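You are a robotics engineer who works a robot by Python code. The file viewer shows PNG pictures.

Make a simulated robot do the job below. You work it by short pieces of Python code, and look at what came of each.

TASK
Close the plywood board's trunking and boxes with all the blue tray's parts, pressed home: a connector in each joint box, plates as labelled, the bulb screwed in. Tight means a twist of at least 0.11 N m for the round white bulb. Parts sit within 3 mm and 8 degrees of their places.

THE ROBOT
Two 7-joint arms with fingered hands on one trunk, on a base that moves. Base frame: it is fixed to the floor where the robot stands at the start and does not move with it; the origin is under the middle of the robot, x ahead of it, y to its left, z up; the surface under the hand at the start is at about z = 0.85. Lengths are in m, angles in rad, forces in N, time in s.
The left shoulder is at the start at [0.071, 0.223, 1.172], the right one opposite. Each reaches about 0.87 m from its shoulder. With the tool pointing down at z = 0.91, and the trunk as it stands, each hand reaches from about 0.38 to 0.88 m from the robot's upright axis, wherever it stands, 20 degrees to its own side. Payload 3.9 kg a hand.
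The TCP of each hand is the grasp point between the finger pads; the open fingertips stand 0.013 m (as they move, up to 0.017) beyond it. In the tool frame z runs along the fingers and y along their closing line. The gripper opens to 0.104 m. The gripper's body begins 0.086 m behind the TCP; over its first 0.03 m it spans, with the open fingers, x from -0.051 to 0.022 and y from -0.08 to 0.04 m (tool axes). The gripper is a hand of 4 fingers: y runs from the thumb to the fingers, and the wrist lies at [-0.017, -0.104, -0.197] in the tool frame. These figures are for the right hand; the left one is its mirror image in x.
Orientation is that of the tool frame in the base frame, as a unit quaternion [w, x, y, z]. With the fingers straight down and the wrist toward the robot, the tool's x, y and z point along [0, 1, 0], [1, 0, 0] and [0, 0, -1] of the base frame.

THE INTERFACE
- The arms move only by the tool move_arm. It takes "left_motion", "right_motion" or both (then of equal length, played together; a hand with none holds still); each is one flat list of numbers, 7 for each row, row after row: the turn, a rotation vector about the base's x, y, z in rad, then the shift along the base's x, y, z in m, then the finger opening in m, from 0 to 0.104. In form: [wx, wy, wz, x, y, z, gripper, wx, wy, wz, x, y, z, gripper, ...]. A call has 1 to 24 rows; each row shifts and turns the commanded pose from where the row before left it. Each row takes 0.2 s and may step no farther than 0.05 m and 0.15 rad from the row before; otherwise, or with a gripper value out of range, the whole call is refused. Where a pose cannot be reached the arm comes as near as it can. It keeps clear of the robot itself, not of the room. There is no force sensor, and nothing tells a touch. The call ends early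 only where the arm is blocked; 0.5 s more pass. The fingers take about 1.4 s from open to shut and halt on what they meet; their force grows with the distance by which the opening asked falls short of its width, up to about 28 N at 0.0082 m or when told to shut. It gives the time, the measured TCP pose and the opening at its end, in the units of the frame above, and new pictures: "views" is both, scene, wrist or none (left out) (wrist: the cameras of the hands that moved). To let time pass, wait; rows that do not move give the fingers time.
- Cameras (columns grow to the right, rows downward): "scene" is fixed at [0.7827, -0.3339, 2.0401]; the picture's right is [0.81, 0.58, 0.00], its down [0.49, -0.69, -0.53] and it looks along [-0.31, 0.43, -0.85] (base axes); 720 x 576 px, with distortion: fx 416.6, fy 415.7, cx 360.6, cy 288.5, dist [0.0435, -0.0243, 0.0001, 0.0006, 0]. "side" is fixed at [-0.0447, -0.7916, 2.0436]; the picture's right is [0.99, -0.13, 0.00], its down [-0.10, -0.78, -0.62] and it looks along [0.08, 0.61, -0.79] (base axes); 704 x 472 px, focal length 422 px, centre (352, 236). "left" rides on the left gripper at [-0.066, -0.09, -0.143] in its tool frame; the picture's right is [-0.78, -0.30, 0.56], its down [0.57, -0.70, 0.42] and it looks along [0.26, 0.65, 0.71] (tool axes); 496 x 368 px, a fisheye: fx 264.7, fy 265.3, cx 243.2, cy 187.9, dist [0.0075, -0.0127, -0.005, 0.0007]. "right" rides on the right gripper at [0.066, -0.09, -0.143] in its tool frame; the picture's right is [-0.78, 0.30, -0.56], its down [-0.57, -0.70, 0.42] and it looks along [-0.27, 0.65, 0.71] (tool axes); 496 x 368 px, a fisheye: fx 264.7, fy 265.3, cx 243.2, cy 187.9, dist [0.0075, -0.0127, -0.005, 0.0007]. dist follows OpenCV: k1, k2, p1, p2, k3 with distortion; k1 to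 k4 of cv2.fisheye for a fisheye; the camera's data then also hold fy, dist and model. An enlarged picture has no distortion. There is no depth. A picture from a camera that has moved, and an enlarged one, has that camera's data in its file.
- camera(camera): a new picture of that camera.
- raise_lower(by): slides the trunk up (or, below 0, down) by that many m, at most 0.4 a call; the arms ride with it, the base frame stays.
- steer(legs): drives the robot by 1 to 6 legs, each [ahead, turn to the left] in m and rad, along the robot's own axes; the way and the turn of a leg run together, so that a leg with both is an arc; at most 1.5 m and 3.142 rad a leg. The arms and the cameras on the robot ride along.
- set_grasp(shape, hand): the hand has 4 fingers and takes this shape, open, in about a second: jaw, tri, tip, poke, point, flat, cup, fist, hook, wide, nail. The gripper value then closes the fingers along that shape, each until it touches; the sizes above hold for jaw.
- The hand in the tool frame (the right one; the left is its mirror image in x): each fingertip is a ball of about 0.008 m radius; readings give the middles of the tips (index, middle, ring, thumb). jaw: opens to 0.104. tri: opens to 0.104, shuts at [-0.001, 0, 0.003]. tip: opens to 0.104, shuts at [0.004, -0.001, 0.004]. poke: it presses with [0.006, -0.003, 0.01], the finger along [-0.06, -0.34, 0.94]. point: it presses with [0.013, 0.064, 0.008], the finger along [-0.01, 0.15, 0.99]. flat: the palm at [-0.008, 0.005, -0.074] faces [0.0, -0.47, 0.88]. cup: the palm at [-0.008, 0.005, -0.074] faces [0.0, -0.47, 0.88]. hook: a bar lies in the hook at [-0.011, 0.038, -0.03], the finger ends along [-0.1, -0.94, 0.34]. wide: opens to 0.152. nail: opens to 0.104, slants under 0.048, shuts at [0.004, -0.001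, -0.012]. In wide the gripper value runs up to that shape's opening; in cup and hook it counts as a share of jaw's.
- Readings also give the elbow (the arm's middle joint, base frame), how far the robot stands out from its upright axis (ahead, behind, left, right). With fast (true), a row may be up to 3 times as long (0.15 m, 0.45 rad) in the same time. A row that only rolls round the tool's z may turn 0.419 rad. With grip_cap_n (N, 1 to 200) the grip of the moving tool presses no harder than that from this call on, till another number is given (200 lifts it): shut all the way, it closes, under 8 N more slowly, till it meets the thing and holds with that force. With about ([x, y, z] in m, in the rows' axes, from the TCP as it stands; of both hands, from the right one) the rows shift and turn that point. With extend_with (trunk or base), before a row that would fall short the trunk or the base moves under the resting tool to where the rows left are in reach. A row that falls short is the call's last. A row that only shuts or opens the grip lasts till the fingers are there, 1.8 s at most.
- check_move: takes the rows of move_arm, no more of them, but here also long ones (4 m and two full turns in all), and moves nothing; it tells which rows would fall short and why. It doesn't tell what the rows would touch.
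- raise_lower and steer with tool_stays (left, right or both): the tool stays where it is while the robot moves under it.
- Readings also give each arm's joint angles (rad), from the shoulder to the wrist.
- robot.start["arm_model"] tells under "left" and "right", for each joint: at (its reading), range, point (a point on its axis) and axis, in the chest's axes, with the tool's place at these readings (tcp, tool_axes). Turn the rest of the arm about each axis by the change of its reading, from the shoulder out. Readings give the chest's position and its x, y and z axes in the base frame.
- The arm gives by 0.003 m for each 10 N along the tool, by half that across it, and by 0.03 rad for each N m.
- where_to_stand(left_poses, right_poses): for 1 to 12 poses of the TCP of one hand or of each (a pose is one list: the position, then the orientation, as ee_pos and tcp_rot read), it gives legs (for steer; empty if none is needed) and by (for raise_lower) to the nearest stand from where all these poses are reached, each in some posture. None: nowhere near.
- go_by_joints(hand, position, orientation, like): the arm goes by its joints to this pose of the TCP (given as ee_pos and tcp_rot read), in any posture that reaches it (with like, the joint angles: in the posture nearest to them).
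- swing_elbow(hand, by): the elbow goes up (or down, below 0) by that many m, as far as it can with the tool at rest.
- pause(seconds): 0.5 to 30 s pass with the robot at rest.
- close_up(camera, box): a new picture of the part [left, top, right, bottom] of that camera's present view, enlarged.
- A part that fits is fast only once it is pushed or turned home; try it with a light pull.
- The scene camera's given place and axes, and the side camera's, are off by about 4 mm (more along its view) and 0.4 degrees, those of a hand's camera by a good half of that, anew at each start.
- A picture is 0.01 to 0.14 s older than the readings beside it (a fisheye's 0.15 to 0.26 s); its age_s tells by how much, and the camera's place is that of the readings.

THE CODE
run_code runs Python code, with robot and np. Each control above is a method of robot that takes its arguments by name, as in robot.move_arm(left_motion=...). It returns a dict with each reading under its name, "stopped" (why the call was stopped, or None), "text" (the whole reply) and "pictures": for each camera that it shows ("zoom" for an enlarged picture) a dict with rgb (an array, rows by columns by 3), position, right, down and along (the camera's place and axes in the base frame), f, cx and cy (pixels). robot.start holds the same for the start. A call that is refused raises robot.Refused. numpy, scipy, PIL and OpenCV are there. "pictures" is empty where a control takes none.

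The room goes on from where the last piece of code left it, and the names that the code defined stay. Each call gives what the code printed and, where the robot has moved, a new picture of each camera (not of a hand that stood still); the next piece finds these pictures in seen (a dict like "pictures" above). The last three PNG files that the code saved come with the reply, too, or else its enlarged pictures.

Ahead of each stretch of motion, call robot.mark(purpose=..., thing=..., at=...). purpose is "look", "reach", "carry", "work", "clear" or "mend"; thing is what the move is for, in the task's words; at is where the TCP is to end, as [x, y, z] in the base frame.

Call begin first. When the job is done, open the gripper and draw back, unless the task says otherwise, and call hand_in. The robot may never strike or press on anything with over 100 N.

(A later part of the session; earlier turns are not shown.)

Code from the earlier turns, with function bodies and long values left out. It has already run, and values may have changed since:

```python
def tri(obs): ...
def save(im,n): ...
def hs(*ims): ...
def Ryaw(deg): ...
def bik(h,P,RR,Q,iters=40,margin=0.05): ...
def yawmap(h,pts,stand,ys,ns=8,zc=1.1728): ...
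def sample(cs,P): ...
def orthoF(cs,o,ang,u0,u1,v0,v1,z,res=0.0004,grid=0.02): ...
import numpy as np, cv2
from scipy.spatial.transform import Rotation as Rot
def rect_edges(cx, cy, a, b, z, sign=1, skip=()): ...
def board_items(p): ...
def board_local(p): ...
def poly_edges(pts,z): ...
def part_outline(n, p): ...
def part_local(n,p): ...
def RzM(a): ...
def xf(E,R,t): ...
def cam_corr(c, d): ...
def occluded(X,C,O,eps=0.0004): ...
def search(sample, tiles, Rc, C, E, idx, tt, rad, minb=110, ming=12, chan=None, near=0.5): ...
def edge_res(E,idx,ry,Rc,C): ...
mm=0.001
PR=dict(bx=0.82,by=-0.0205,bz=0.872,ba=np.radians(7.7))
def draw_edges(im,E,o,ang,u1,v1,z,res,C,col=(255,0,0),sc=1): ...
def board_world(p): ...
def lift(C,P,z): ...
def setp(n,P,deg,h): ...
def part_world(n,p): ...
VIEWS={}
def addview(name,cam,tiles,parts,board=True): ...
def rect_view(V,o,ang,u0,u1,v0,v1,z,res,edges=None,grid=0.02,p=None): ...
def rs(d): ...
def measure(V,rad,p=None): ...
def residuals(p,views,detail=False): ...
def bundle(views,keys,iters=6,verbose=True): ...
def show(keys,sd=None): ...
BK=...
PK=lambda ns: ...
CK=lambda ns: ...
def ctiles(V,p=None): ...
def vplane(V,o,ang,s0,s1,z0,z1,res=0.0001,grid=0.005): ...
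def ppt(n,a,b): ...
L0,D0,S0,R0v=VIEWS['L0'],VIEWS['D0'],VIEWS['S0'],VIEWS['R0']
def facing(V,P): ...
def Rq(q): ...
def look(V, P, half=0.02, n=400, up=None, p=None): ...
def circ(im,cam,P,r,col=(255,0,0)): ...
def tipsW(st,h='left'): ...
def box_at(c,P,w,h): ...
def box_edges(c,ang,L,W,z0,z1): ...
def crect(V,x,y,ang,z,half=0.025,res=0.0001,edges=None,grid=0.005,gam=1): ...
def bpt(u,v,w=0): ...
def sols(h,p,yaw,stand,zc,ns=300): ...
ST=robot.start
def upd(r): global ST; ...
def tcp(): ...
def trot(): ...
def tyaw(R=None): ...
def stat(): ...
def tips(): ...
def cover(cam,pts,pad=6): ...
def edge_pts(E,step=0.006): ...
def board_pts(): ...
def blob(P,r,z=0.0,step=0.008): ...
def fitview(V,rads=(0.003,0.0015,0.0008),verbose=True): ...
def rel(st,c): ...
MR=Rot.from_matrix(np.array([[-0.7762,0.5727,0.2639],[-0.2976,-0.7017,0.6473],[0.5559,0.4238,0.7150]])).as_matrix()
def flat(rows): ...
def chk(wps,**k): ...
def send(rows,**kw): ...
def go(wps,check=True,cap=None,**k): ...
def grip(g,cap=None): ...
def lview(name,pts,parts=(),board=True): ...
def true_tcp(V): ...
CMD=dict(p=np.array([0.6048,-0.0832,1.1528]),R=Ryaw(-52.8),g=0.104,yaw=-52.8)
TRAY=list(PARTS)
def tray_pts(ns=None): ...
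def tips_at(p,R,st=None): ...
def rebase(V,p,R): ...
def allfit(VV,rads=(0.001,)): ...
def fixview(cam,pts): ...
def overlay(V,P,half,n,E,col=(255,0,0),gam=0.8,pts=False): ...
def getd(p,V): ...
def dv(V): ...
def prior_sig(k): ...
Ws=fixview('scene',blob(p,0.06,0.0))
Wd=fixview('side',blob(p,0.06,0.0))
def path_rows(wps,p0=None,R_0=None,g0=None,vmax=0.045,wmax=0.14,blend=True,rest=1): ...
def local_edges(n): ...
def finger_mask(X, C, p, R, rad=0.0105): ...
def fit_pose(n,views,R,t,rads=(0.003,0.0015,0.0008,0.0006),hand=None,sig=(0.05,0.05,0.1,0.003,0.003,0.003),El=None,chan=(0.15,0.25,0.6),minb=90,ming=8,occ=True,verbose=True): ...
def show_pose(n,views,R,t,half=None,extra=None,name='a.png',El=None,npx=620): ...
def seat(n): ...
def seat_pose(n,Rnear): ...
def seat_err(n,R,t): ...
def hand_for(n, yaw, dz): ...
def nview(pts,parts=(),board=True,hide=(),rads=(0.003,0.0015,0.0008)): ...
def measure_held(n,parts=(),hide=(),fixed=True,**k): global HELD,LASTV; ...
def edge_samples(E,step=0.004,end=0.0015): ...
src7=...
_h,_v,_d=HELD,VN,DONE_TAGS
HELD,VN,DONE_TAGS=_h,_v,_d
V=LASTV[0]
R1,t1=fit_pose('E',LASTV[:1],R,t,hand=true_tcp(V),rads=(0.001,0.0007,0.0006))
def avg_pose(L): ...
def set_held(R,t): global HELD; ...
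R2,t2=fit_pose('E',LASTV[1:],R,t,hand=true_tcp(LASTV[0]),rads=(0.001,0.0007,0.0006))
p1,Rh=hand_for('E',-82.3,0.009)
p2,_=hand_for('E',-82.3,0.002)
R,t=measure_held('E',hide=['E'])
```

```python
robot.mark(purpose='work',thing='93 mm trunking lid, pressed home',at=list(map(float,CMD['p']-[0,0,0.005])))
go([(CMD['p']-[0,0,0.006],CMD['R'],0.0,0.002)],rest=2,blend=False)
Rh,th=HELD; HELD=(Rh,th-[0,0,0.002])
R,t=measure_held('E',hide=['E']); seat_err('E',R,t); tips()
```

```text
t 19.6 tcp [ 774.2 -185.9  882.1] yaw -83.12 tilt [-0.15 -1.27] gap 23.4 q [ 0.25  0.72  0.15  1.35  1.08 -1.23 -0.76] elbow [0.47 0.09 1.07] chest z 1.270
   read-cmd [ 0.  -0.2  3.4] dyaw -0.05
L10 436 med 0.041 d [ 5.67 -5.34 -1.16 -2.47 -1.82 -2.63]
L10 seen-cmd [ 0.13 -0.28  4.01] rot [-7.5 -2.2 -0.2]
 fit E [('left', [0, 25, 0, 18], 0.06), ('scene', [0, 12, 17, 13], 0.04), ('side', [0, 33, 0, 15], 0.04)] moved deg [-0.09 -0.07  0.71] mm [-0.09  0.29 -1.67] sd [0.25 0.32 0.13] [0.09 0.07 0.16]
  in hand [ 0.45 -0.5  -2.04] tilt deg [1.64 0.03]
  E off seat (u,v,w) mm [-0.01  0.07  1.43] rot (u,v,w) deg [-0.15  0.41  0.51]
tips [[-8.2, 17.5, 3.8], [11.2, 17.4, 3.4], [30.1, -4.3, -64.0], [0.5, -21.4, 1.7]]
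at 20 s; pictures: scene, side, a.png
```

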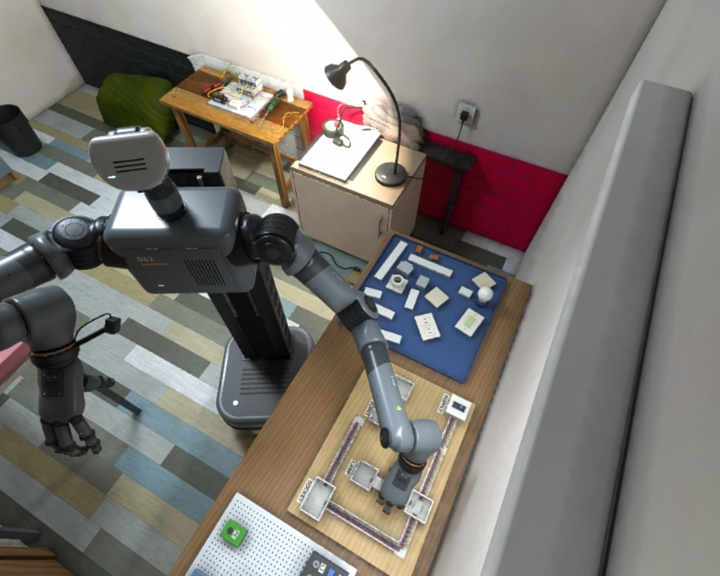

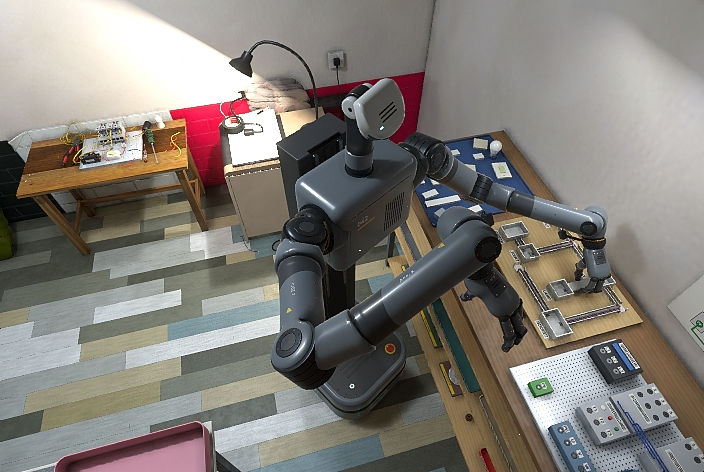

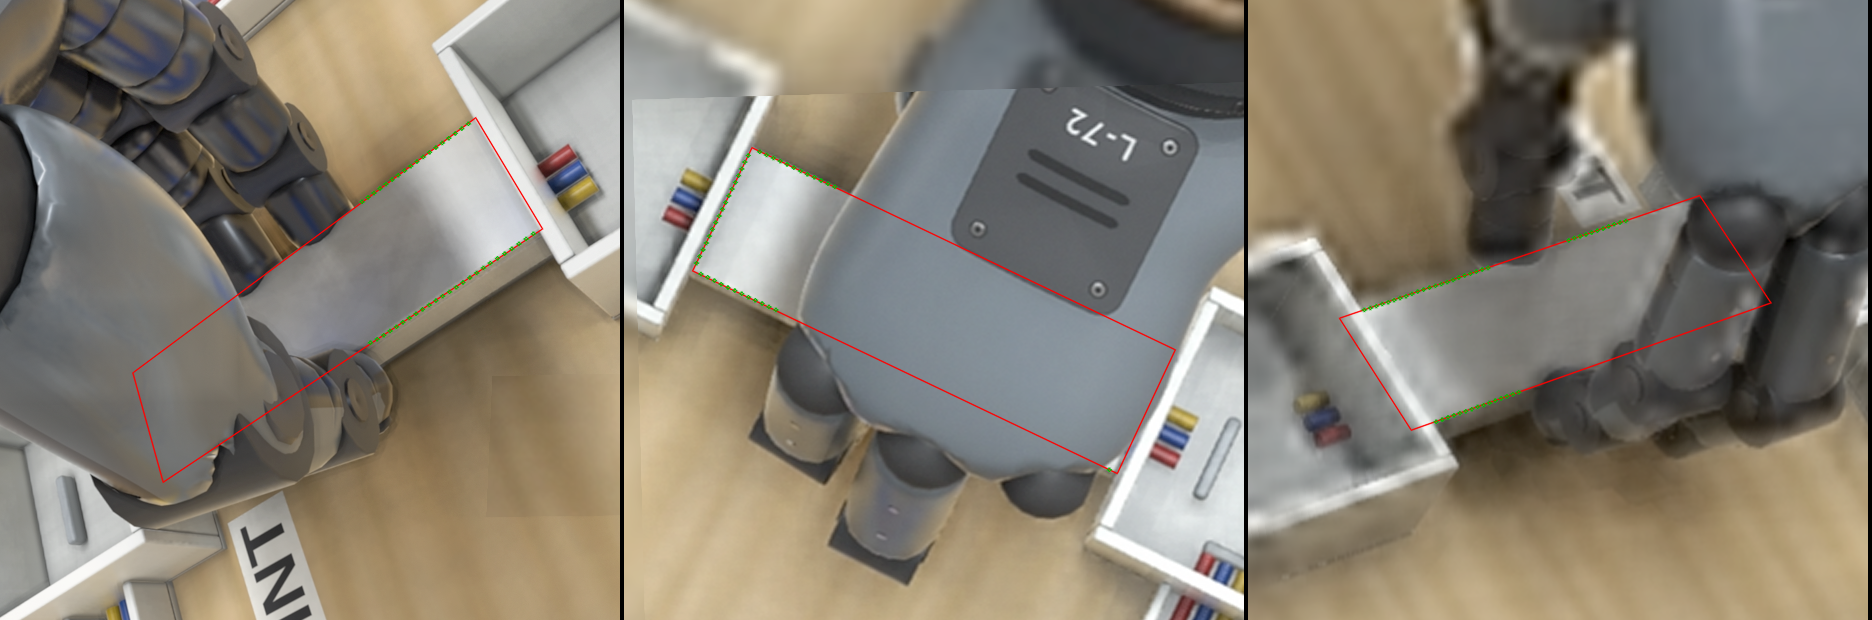

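```python
go([(CMD['p']-[0,0,0.004],CMD['R'],0.0,0.002)],rest=2,blend=False,cap=25)
HELD=(HELD[0],np.array([0.0004,-0.0005,0.0018]))
R,t=measure_held('E',hide=['E']); seat_err('E',R,t); tips()
```

```text
t 20.5 tcp [ 774.5 -186.2  880.8] yaw -83.12 tilt [-0.26 -1.39] gap 21.0 q [ 0.25  0.72  0.15  1.34  1.08 -1.22 -0.77] elbow [0.47 0.09 1.07] chest z 1.270
   read-cmd [ 0.3 -0.5  6.1] dyaw -0.05
L11 250 med 0.060 d [ 2.31  0.17  0.56 -3.49 -2.5  -3.58]
L11 seen-cmd [ 0.26 -0.42  5.57] rot [-1.5  0.3 -1.8]
 fit E [('left', [0, 24, 0, 20], 0.05), ('scene', [0, 12, 17, 13], 0.04), ('side', [0, 30, 0, 13], 0.07)] moved deg [ 0.3  -0.16  0.05] mm [0.05 0.57 1.09] sd [0.25 0.3  0.13] [0.09 0.07 0.15]
  in hand [ 0.88 -0.58 -4.85] tilt deg [1.47 0.23]
  E off seat (u,v,w) mm [0.36 0.15 0.24] rot (u,v,w) deg [0.04 0.24 0.45]
tips [[-8.2, 17.5, 3.8], [11.2, 17.4, 3.4], [30.1, -4.3, -64.0], [-0.1, -20.0, 2.8]]
at 21 s; pictures: scene, side, a.png
```

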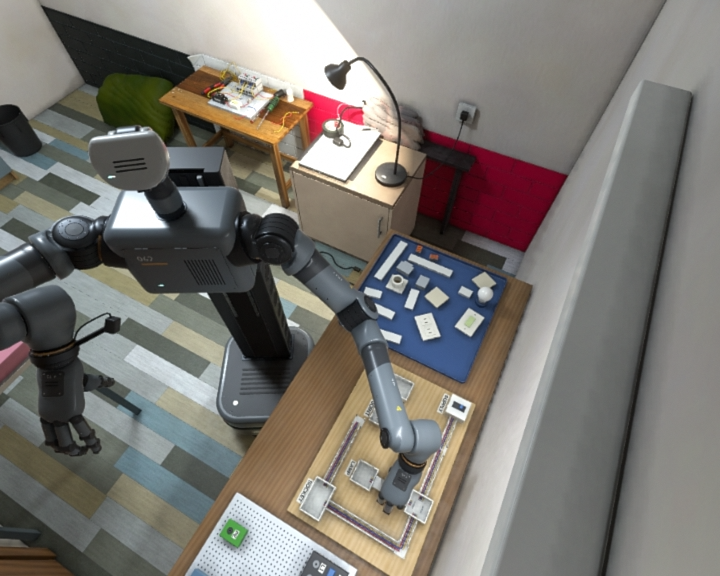

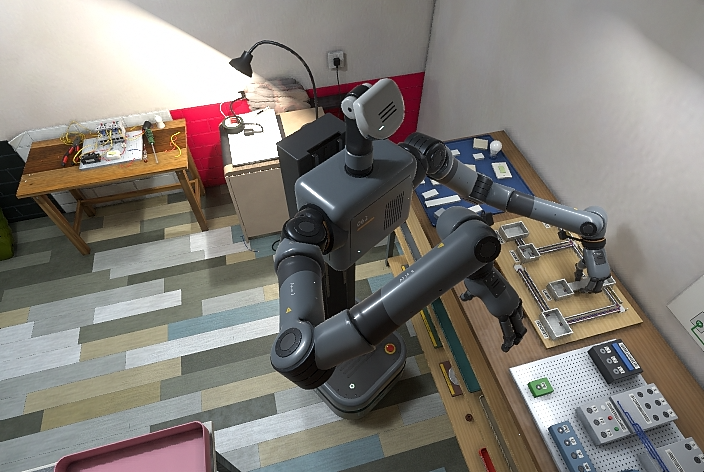

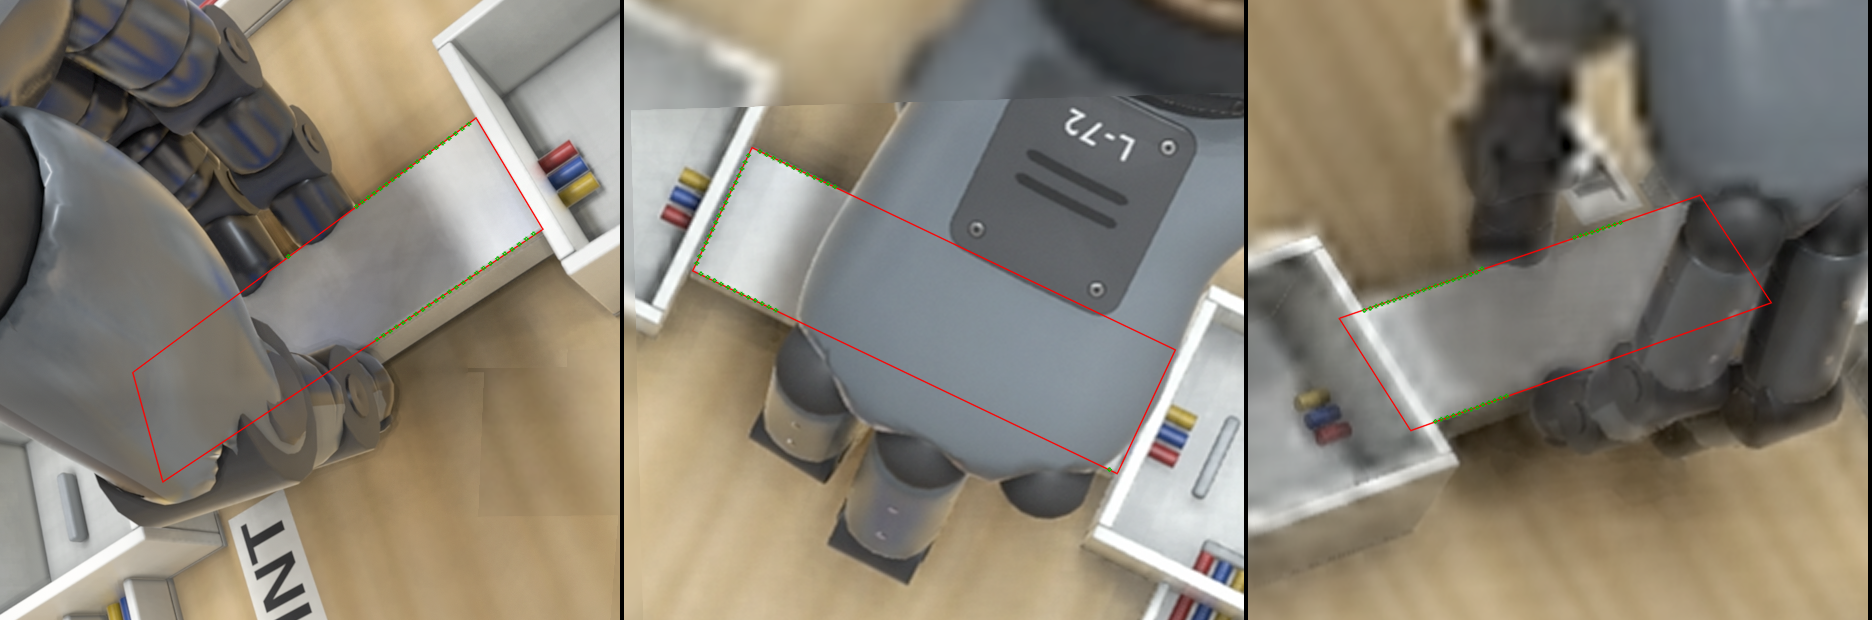

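```python
def nview(pts,parts=(),board=True,hide=(),rads=(0.003,0.0015,0.0008)):
    VN[0]+=1; V=lview('L%d'%VN[0],pts,parts,board); V['hide']=list(hide)+DONE_TAGS
    d=tcp()-CMD['p']
    if np.linalg.norm(d)>0.0025:
        e=(CMD['R']@MR).T@d
        for i in range(3): PR['%s.%d'%(V['name'],i+3)]=e[i]
    fitview(V,rads); dv(V); return V
def check_seated(n,dz=0.0,hide=(),parts=(),Rn=None,**k):
    global LASTV
    R,t=seat_pose(n,CMD['R']@HELD[0] if Rn is None else Rn); t=t+[0,0,dz]
    pe=edge_pts(xf(local_edges(n),R,t))
    V=nview(np.concatenate([board_pts(),pe,blob(t,0.02)]),parts,hide=list(hide))
    views=[V,fixview('scene',pe),fixview('side',pe)]; LASTV=views
    R,t=fit_pose(n,views,R,t,hand=true_tcp(V),**k); show_pose(n,views,R,t,El=k.get('El')); seat_err(n,R,t); return R,t
go([(CMD['p']+[0,0,0.0078],CMD['R'],0.0,0.004)],rest=2,blend=False,cap=15)
R,t=check_seated('E',hide=['E']); tips()
```

```text
t 21.4 tcp [ 775.5 -186.7  881.4] yaw -83.01 tilt [-0.04 -1.27] gap 21.6 q [ 0.25  0.72  0.15  1.35  1.08 -1.23 -0.76] elbow [0.47 0.1  1.07] chest z 1.271
   read-cmd [ 1.3 -1.  -1.1] dyaw 0.07
L12 433 med 0.037 d [ 1.98  0.06 -1.06 -0.03  0.16  0.47]
L12 seen-cmd [ 0.27 -0.17 -0.38] rot [-1.9  1.1 -0.4]
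 fit E [('left', [0, 24, 0, 18], 0.05), ('scene', [0, 12, 17, 13], 0.04), ('side', [0, 32, 0, 12], 0.06)] moved deg [-0.39  0.31  0.48] mm [0.34 0.14 0.39] sd [0.26 0.33 0.13] [0.09 0.07 0.17]
  E off seat (u,v,w) mm [0.36 0.1  0.39] rot (u,v,w) deg [-0.34  0.36  0.48]
tips [[-8.2, 17.5, 3.8], [11.2, 17.4, 3.4], [30.1, -4.3, -64.0], [-0.2, -20.7, 2.6]]
at 21 s; pictures: scene, side, a.png
```

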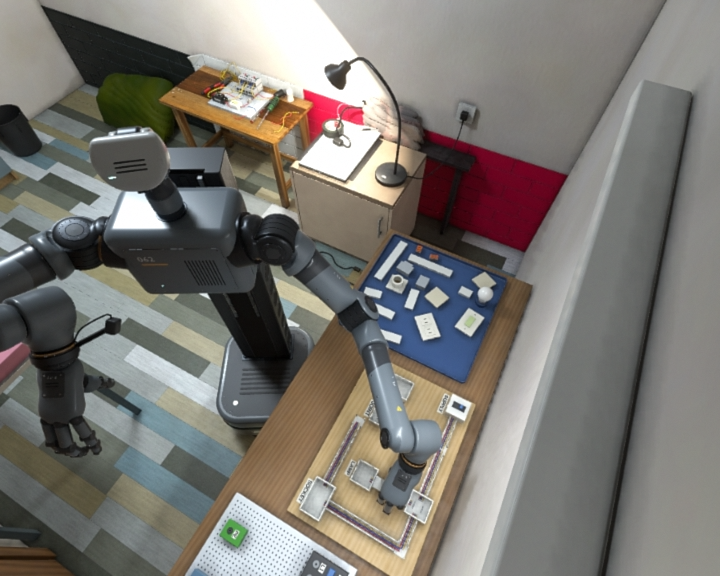

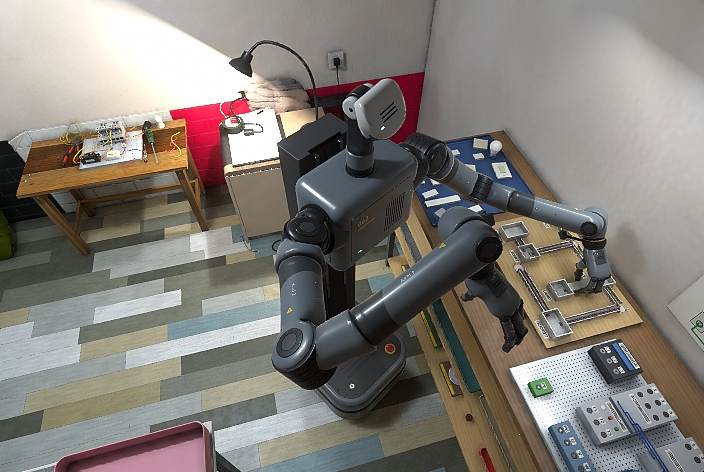

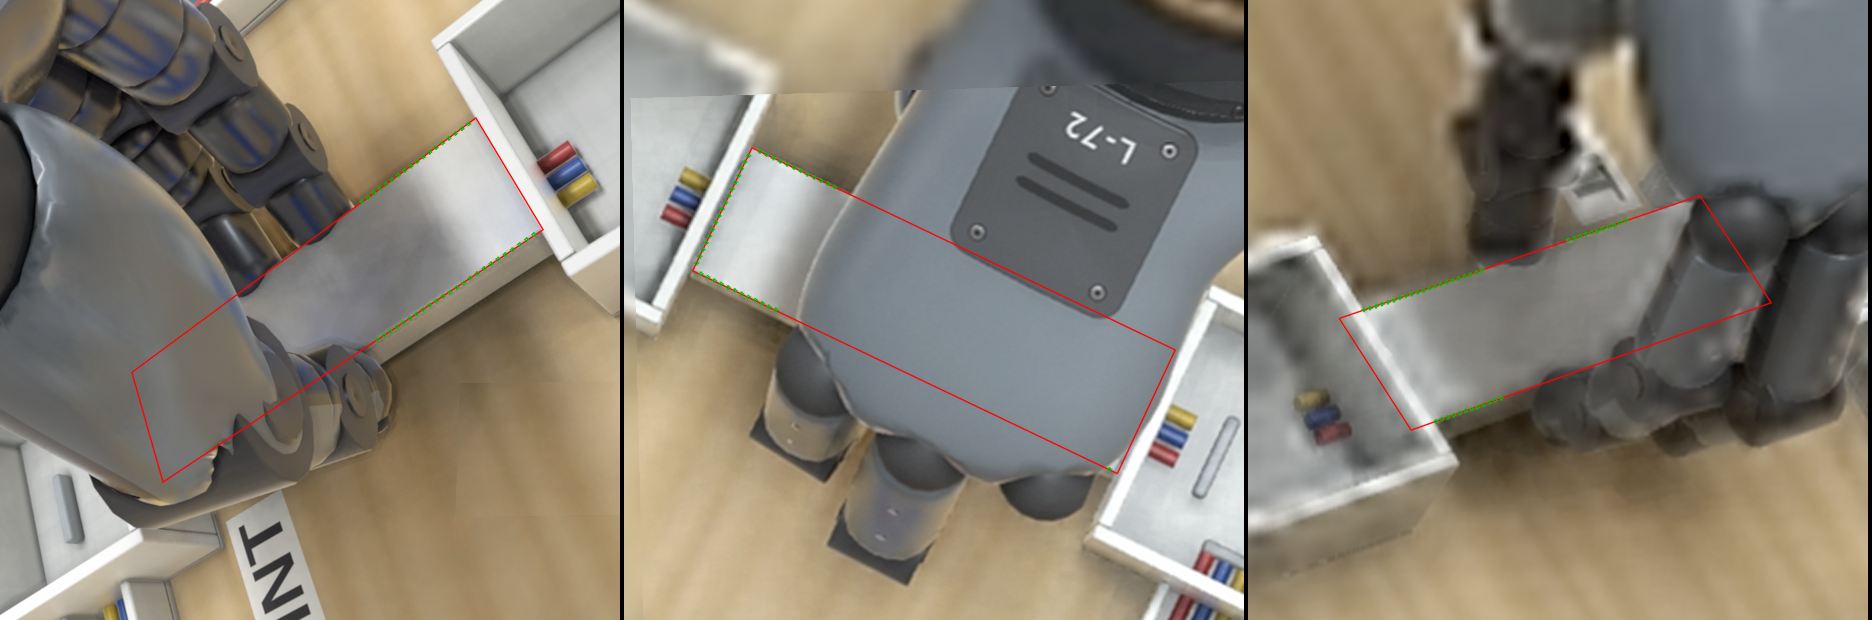

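```python
DONE_TAGS.append('E')
p6,R6=true_tcp(VIEWS['L6'])
_,cs_=look(Ws,p6,0.055,660); _,cd_=look(Wd,p6,0.055,660)
for n,s,d in [('DIP',(1090,478),(1847,368)),('PIP',(1150,455),(1940,277)),('MCP',(1197,290),(1930,70)),('tIP',(828,222),(1537,305)),('tMCP',(778,108),(1535,190))]:
    X,res=tri([(cs_,(s[0]-664,s[1])),(cd_,(d[0]-1328,d[1]))]); print(n,(R6.T@(X-p6)*1e3).round(1),np.round(res,4))
VV=[VIEWS[k] for k in('S0','D0','L0','R0','L1','L5','L8')]
sd=allfit(VV,(0.0008,)); show(BK+['tz'],sd); show(CK(['left']),sd)
for k in('L1','L5','L8'): dv(VIEWS[k])
show(PK(TRAY))
save(rect_view(S0,(0,0),np.radians(7.7),0.33,0.85,0.04,0.54,0.864,0.0004,np.concatenate([part_world(n,PR) for n in TRAY]),0.02),'a.png')
```

```text
DIP [-15.7  27.7  -6.5] [0.0004 0.0004]
PIP [-18.6  35.4 -31.8] [0.0002 0.0002]
MCP [ -4.8  27.9 -65. ] [0.0014 0.0014]
tIP [-10.1 -30.5 -18.2] [0.0007 0.0007]
tMCP [-16.  -43.3 -52.7] [0.0016 0.0016]
{'S0': (1795, 0.04), 'D0': (1349, 0.04), 'L0': (933, 0.056), 'R0': (848, 0.042), 'L1': (976, 0.041), 'L5': (427, 0.133), 'L8': (462, 0.037)}
bx 828.42(1.03); by -21.32(0.93); bz 863.73(1.97); ba 7.70(0.09); S 55.81(0.11); SL 83.82(0.16); P 27.63(0.14); uJ -177.06(0.33); vJ -155.11(0.29); uL -151.07(0.28); vSw 97.21(0.18); uS -229.04(0.42); vE -256.25(0.47); vSu 119.11(0.23); vC -41.16(0.13); t 2.83(0.02); hb 25.84(0.08); hc 13.79(0.07); wc 21.78(0.05); tc 2.19(0.03); hs 29.29(0.10); Ss 55.69(0.13); q 3.03(0.09); hp 16.15(0.11); tz 854.07(1.97)
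left.0 0.55(1.39); left.1 -1.06(1.31); left.2 0.43(1.53); left.3 -2.57(1.14); left.4 -0.49(1.00); left.5 1.76(1.52)
L1 seen-cmd [-0.22 -0.17 -0.5 ] rot [-0.7 -0.3  0.3]
L5 seen-cmd [-0.22  0.46  0.13] rot [ 1.3  1.2 -1.6]
L8 seen-cmd [ 0.06 -0.08  0.22] rot [-1.5 -0.9 -0.4]
A.x 371.96; A.y 430.87; A.a 93.11; B.x 494.57; B.y 490.85; B.a 7.76; C.x 435.07; C.y 238.17; C.a 7.71; D.x 512.49; D.y 172.94; D.a 16.52; F.x 516.19; F.y 336.43; F.a 104.31; G.x 397.11; G.y 280.80; G.a 17.42; H.x 646.91; H.y 464.77; H.a 4.43; jl1.x 579.82; jl1.y 388.86; jl1.a 166.24; jl2.x 678.05; jl2.y 535.77; jl2.a 68.63; lampP.x 444.64; lampP.y 356.37; lampP.a 99.62; swP.x 711.60; swP.y 368.96; swP.a 87.08; soP.x 610.29; soP.y 276.60; soP.a 139.52; capP.x 511.63; capP.y 407.32; capP.a 96.39; teeP.x 432.32; teeP.y 424.86; teeP.a 89.01; elbowP.x 407.96; elbowP.y 170.19; elbowP.a -57.57
at 21 s; pictures: a.png
```

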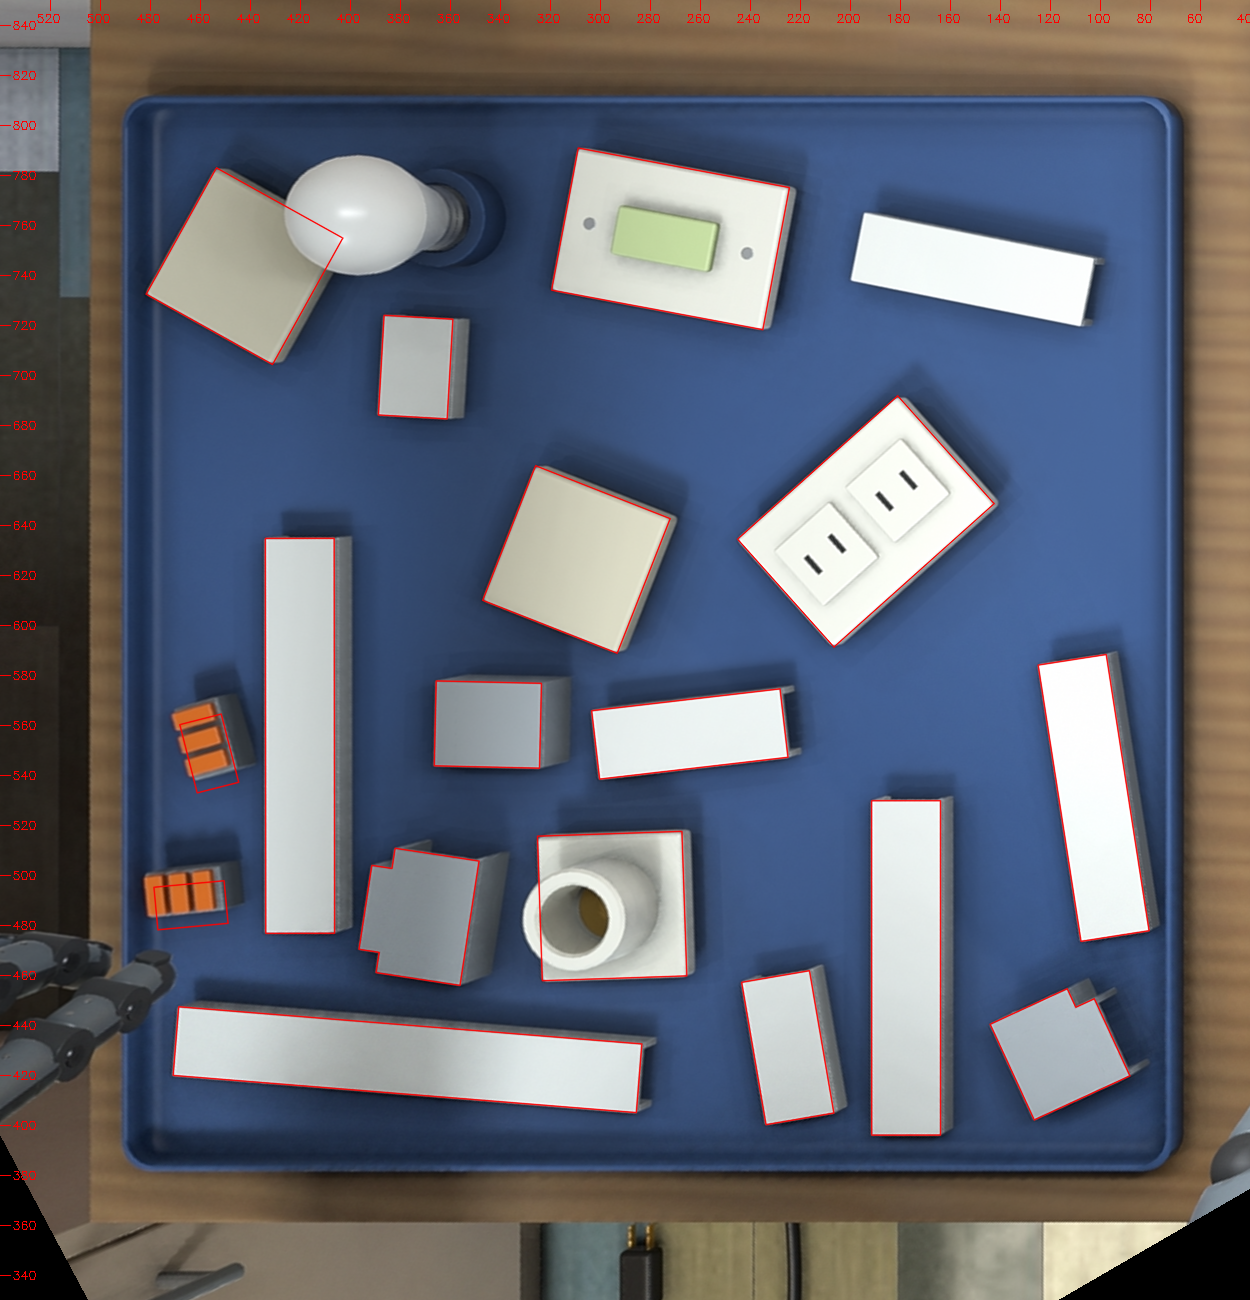

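```python
src8=r'''
def hand_spheres(g,shape='tri'):
    S=[]
    def seg(a,ra,b,rb,n=4):
        for s in np.linspace(0,1,n): S.append(np.r_[np.array(a)*(1-s)+np.array(b)*s,ra*(1-s)+rb*s])
    g=g*1e3; k=np.clip((g-25)/80,0,1)
    for x in ((-8.6,11.0) if shape=='tri' else (-4,)):
        t=np.array([x,g/2+7.7,3.5]); d=t+[0,10*(1-k),-10-4*k]; p=t+[0,17*(1-k)-3*k,-35-3*k]
        seg(t,8,d,8.7); seg(d,8.7,p,10); seg(p,10,[x,28,-65],11)
    t=np.array([0.3,-(g/2+8.6),2.8]); d=t+[0,-9*(1-k)+3*k,-20]
    seg(t,8,d,10.5); seg(d,10.5,[0,-43-5*k,-53],16)
    seg([30,-6,-55],9,[33,20,-45],10)
    return np.array(S)*1e-3
def prism_dist(P,poly,z0,z1):
    poly=np.array(poly); q=P[:,:2]; d=np.full(len(q),1e9); ins=np.zeros(len(q),bool)
    for a,b in zip(poly,np.roll(poly,-1,0)):
        t=np.clip((q-a)@(b-a)/((b-a)@(b-a)),0,1); d=np.minimum(d,np.linalg.norm(q-a-t[:,None]*(b-a),axis=1))
        ins^=((a[1]>q[:,1])!=(b[1]>q[:,1]))&(q[:,0]<(b[0]-a[0])*(q[:,1]-a[1])/(b[1]-a[1]+1e-12)+a[0])
    d=np.where(ins,0,d); dz=np.maximum(np.maximum(P[:,2]-z1,z0-P[:,2]),0)
    return np.hypot(d,dz)
def ring(c,r): return [(c[0]+r*np.cos(a),c[1]+r*np.sin(a)) for a in np.linspace(0,2*np.pi,16,endpoint=False)]
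def rrect(u0,u1,v0,v1,o=(0,0),a=np.radians(7.7)): return [tuple(np.array(o)[:2]+RzM(a)[:2,:2]@[u,v]) for u,v in((u0,v0),(u1,v0),(u1,v1),(u0,v1))]
def obstacles(skip=()):
    O=[]; tz=PR['tz']
    for n in TRAY:
        if n in skip: continue
        E=part_world(n,PR); O.append((n,E[:,0,:2],tz,E[0,0,2]))
        if n=='lampP': O.append(('holder',ring(ppt(n,0,0),0.02),tz,tz+0.036))
    for r in((0.380,0.388,0.07,0.49),(0.805,0.813,0.07,0.49),(0.38,0.813,0.069,0.077),(0.38,0.813,0.483,0.491)): O.append(('rim',rrect(*r),tz,tz+0.0115))
    O.append(('ring',ring(BULB,0.02),tz,tz+0.011))
    if 'bulb' not in skip and BULB_IN_TRAY: O+=[('bulb',ring(BULB,0.023),tz+0.04,tz+0.085),('bulb',ring(BULB,0.014),tz,tz+0.04)]
    boxes,runs,fits=board_items(PR); o=(PR['bx'],PR['by']); bz=PR['bz']; a=PR['ba']
    for n,(u,v,x,y) in boxes.items():
        if n in skip: continue
        c=n in CLOSED; e=0.001*c
        O.append((n,rrect(u-x-e,u+x+e,v-y-e,v+y+e,o,a),bz,bz+PR['hb']+0.006*c))
        if c and n=='lamp': O.append(('holder',ring(bpt(u,v),0.02),bz,bz+0.055))
    S=PR['S']/2; O.append(('supply',rrect(-S,S,PR['vSu']-S,PR['vSu']+S,o,a),bz,bz+0.03)); O.append(('breaker',rrect(-0.018,0.018,PR['vSu']-0.01,PR['vSu']+0.01,o,a),bz,bz+0.043))
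    for n,(ax,c,p,q) in runs.items():
        if 'run'+n in skip: continue
        w=0.0137; O.append(('run'+n,rrect(p,q,c-w,c+w,o,a) if ax==0 else rrect(c-w,c+w,p,q,o,a),bz,bz+0.016))
    O.append(('wall',rrect(WALLU,WALLU+0.1,-1,1,o,a),0.8,2))
    return O
def clearance(p,R,g,skip=(),shape='tri',top=3):
    S=hand_spheres(g,shape); P=p+S[:,:3]@R.T; out={}
    for n,poly,z0,z1 in obstacles(skip): out[n]=min(out.get(n,1),(prism_dist(P,poly,z0,z1)-S[:,3]).min())
    return sorted([(round(float(v)*1e3,1),k) for k,v in out.items()])[:top]
def pick_pose(n,yaw,dx=0.0,dy=0.0,h=0.0118):
    R=Ryaw(yaw); p=ppt(n,0,0)+R@np.array([dx,dy,0]); p[2]=PR['tz']+h; return p,R
'''
exec(src8)
CLOSED=[]; BULB_IN_TRAY=True; BULB=RzM(np.radians(7.7))@np.array([0.7635,0.366,0]); WALLU=0.07
PR['cH']=0.0135
for n,(U,V_,a) in dict(c1=(0.5535,0.4545,24),c2=(0.4935,0.4645,103.5)).items():
    q=RzM(np.radians(7.7))@np.array([U,V_,0]); PR[n+'.x'],PR[n+'.y'],PR[n+'.a']=q[0],q[1],np.radians(a)
for n in 'FGCDAHB':
    for s in(90,-90):
        y=(np.degrees(PR[n+'.a'])+s+180)%360-180
        print(n,round(y,1),[(dx,clearance(*pick_pose(n,y,dx*mm),0.037,[n],top=1)[0]) for dx in(-30,-15,0,15,30) if abs(dx)<PR['L'+n]*500-12])
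# wall
Ww=fixview('scene',blob(bpt(0.07,-0.1),0.03)); Wv=fixview('side',blob(bpt(0.07,-0.1),0.03))
save(hs(*[rect_view(W,(PR['bx'],PR['by']),PR['ba'],0.02,0.12,-0.13,-0.05,0.852,0.0002,None,0.01) for W in(Ww,Wv,VIEWS['R0'])]),'a.png')
```

```text
F -165.7 [(-15, (-3.1, 'lampP')), (0, (-2.0, 'lampP')), (15, (5.4, 'lampP'))]
F 14.3 [(-15, (13.6, 'lampP')), (0, (1.7, 'lampP')), (15, (-3.3, 'jl1'))]
G 107.4 [(-15, (0.1, 'C')), (0, (-1.6, 'C')), (15, (-3.7, 'C'))]
G -72.6 [(-15, (-6.2, 'C')), (0, (-4.3, 'C')), (15, (-2.2, 'C'))]
C 97.7 [(-30, (13.4, 'G')), (-15, (1.6, 'G')), (0, (-1.1, 'G')), (15, (-2.7, 'G')), (30, (-4.9, 'G'))]
C -82.3 [(-30, (-5.1, 'elbowP')), (-15, (-4.4, 'elbowP')), (0, (2.0, 'G')), (15, (10.8, 'G')), (30, (22.8, 'D'))]
D 106.5 [(-30, (-4.5, 'rim')), (-15, (-6.8, 'rim')), (0, (-8.0, 'rim')), (15, (-8.0, 'rim')), (30, (-8.0, 'rim'))]
D -73.5 [(-30, (-8.0, 'rim')), (-15, (-8.0, 'rim')), (0, (-8.0, 'rim')), (15, (-7.9, 'rim')), (30, (-7.8, 'rim'))]
A -176.9 [(-30, (0.4, 'rim')), (-15, (-1.9, 'teeP')), (0, (-4.6, 'teeP')), (15, (-5.3, 'teeP')), (30, (-3.4, 'rim'))]
A 3.1 [(-30, (-8.6, 'teeP')), (-15, (-8.6, 'teeP')), (0, (-8.4, 'teeP')), (15, (-7.4, 'teeP')), (30, (2.5, 'teeP'))]
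H 94.4 [(0, (6.1, 'jl2'))]
H -85.6 [(0, (-3.1, 'bulb'))]
B 97.8 [(-30, (-2.6, 'c1')), (-15, (-8.2, 'c1')), (0, (-8.2, 'c1')), (15, (-8.2, 'c1')), (30, (-3.1, 'c1'))]
B -82.2 [(-30, (1.9, 'teeP')), (-15, (-8.0, 'c1')), (0, (-8.0, 'c1')), (15, (-5.9, 'c1')), (30, (8.1, 'c1'))]
at 21 s; pictures: a.png
```

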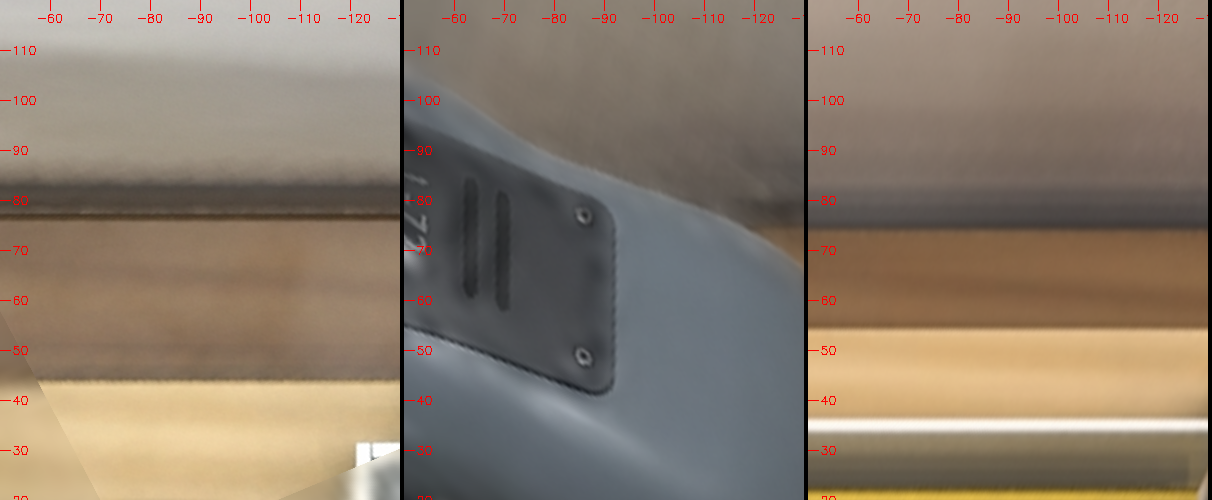

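```python
src9=r'''
WALLU=0.077
def wps_to(p,R,yaw,g,lift=0.03,zt=0.95,drop=0.045,via=None,g_up=None,slow=0.008):
    p0=CMD['p']; g_up=g if g_up is None else g_up; y0=CMD['yaw']; W=[]
    h=np.array(p)+[0,0,drop]; a=p0+[0,0,lift]
    if lift>0: W.append((a,CMD['R'],g_up,0.02,y0))
    z=max(zt,a[2],h[2])
    if via is None:
        for s in(0.12,0.88):
            q=a+(h-a)*s; q[2]=z; W.append((q,y0+(yaw-y0)*(0.08 if s<0.5 else 0.94),g))
    else: W+=[(np.array(q),y,g) for q,y in via]
    W+=[(h,R,g,None,yaw),(np.array(p)+[0,0,min(0.014,drop/2)],R,g,0.022,yaw),(np.array(p),R,g,slow,yaw)]
    return W
def path_clear(W,skip=(),held=None):
    rows,_,_=path_rows(W); p=CMD['p'].copy(); R=CMD['R'].copy(); out=[]; O=obstacles(skip)
    for r in rows:
        p=p+r[3:6]; R=Rot.from_rotvec(r[:3]).as_matrix()@R
        g=r[6] if held is None else ST['left_finger_gap']
        S=hand_spheres(g); P=p+S[:,:3]@R.T; rad=S[:,3]
        if held is not None:
            q=edge_pts(local_edges(held),0.01)-[0,0,part_outline(held,PR)[1]]; Q=p+(HELD[1]+q@HELD[0].T)@R.T; P=np.vstack([P,Q]); rad=np.r_[rad,np.zeros(len(Q))]
        out.append(min((round(float((prism_dist(P,poly,z0,z1)-rad).min())*1e3),n) for n,poly,z0,z1 in O))
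    print('rows',len(rows),' '.join('%d%s'%(c,':'+n if c<12 else '') for c,n in out)); return out
def pick(n,yaw,dx=0.0,dy=0.0,g=0.037,h=0.0118,cap=15,label='',skip=(),g_up=None,close=True,**k):
    global HELD
    p,R=pick_pose(n,yaw,dx,dy,h); W=wps_to(p,R,yaw,g,g_up=g_up,**k)
    path_clear(W,[n]+list(skip))
    if not chk(W): raise RuntimeError('not in reach')
    robot.mark(purpose='reach',thing=label,at=[float(v) for v in p])
    go(W,check=False,rest=0 if close else 1)
    t=ppt(n,0,0); t[2]=PR['tz']+part_outline(n,PR)[1]
    th=R.T@(t-p); th[1]=-0.0008; HELD=(R.T@RzM(PR[n+'.a']),th)
    if close:
        grip(0.0,cap); TRAY.remove(n)
def release(g,label,lift=0.03):
    robot.mark(purpose='clear',thing=label,at=[float(v) for v in CMD['p']+[0,0,lift]])
    send([[0,0,0,0,0,0,g]])
def carry(n,yaw,dz,label,**k):
    p,R=hand_for(n,yaw,dz); k.setdefault('drop',0.035); W=wps_to(p,R,yaw,0.0,**k)
    path_clear(W,held=n)
    if not chk(W): raise RuntimeError('not in reach')
    robot.mark(purpose='carry',thing=label,at=[float(v) for v in hand_for(n,yaw,0)[0]])
    go(W,check=False,rest=2)
'''
exec(src9)
release(0.037,'93 mm trunking lid')
pick('F',np.degrees(PR['F.a'])-90,dx=-0.005,label='76 mm trunking lid',close=False)
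V=nview(np.concatenate([tray_pts(),blob(CMD['p'],0.03)]),['F','C','soP','D','G'],board=False)
p,R=true_tcp(V); Tp=tips_at(p,R); ims=[]
for W in (V,fixview('scene',blob(p,0.05))):
    im,cam=look(W,p,0.06,660); im=overlay(W,p,0.06,660,np.concatenate([part_world(n,PR) for n in TRAY]))
    for Q in Tp[[0,1,3]]: circ(im,cam,Q,0.008)
    ims.append(im)
save(hs(*ims),'a.png')
```

```text
rows 21 7:runE 20 40 51 57 51 51 50 49 49 65 73 73 71 59 43 20 9:lampP 6:lampP 5:lampP 5:lampP
t 27.4 tcp [517.9 332.1 866.7] yaw 14.22 tilt [ 0.02 -0.16] gap 37.9 q [-1.12 -0.02  0.73  2.2   0.54 -0.8   0.37] elbow [0.08 0.25 1.12] chest z 1.270
   read-cmd [0.5 0.5 0.8] dyaw -0.09
L13 151 med 0.080 d [ 1.6  -1.5  -1.3  -0.73 -0.85 -0.19]
L13 seen-cmd [0.67 0.2  0.9 ] rot [ 0.4 -2.4  0.7]
at 27 s; pictures: scene, left, side, a.png
```

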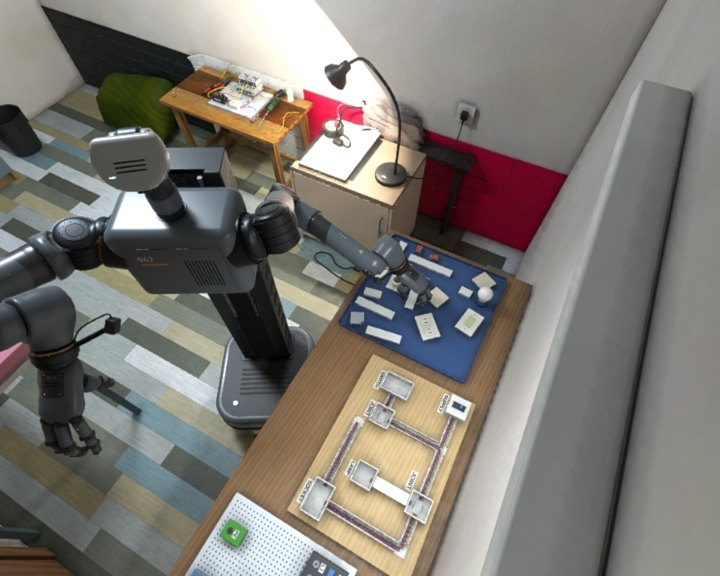

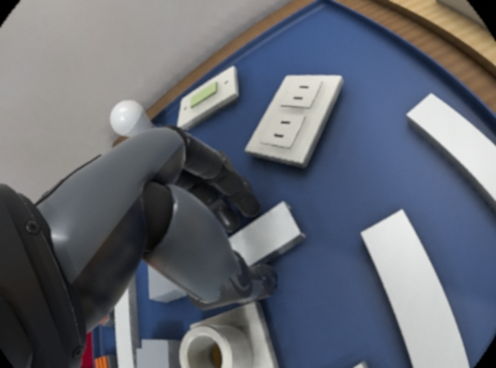

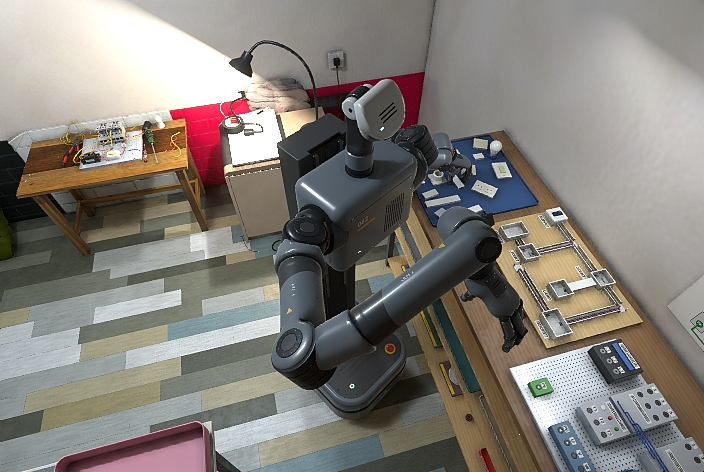

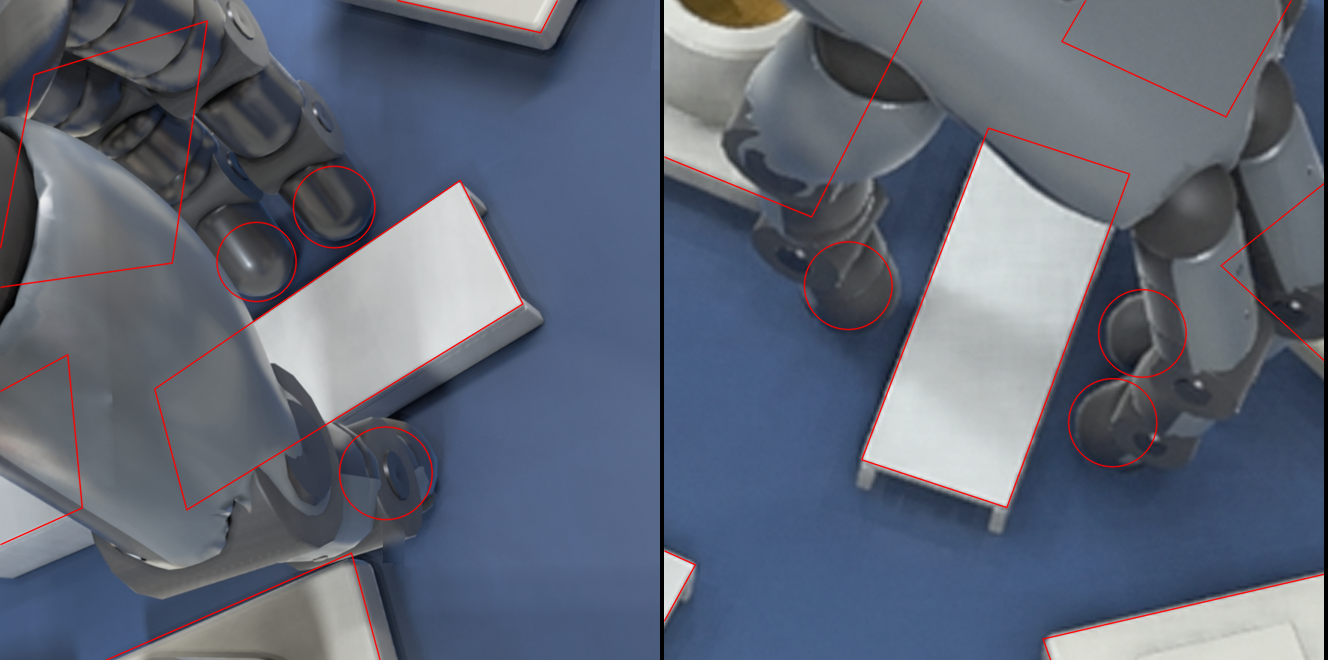

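```python
grip(0.0,15); TRAY.remove('F'); HELD=(HELD[0],HELD[1]+[0,0,0.001])
carry('F',7.7,0.028,'76 mm trunking lid')
R,t=measure_held('F',hide=['F']); seat_err('F',R,t)
R2,t2=fit_pose('F',LASTV[1:],R,t,hand=true_tcp(LASTV[0]),rads=(0.001,0.0007,0.0006)); seat_err('F',R2,t2)
```

```text
t 28.1 tcp [517.4 332.8 867. ] yaw 14.38 tilt [0. 0.] gap 25.6 q [-1.12 -0.02  0.73  2.2   0.54 -0.8   0.37] elbow [0.08 0.25 1.12] chest z 1.270
tips [[-7.7, 19.4, 4.4], [11.2, 17.7, 4.3], [29.4, -6.4, -53.6], [-0.6, -25.7, 3.7]]
rows 17 12 19 43 67 70 70 70 68 57 41 32 28 24 15 7:supply 4:supply 4:supply
t 31.9 tcp [823.4  25.4 909.5] yaw 7.54 tilt [-0.09  0.08] gap 19.9 q [-0.1   0.65  0.36  1.63  0.19 -1.28  0.8 ] elbow [0.4  0.17 1.05] chest z 1.272
   read-cmd [ 0.6 -0.5 -0.8] dyaw -0.16
L14 322 med 0.034 d [0.25 1.19 1.21 0.54 0.27 0.63]
L14 seen-cmd [ 0.06 -0.09 -0.86] rot [-0.2  0.8 -1.5]
 fit F [('left', [0, 15, 17, 11], 0.04), ('scene', [0, 8, 13, 11], 0.21), ('side', [6, 25, 17, 11], 0.08)] moved deg [-0.15  1.32  1.56] mm [-1.66 -0.33 -0.11] sd [0.32 0.29 0.27] [0.16 0.08 0.2 ]
  in hand [ 4.8  -2.43  3.77] tilt deg [-0.    1.38]
  F off seat (u,v,w) mm [-1.63 -0.2  27.03] rot (u,v,w) deg [0.02 1.38 1.48]
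 fit F [('scene', [0, 15, 17, 10], 0.13), ('side', [5, 25, 17, 10], 0.04)] moved deg [-0.08  0.12 -0.04] mm [ 0.14  0.45 -0.3 ] sd [0.38 0.6  0.37] [0.19 0.12 0.24]
  F off seat (u,v,w) mm [-1.44  0.23 26.73] rot (u,v,w) deg [-0.04  1.51  1.44]
at 32 s; pictures: scene, left, side, a.png
```

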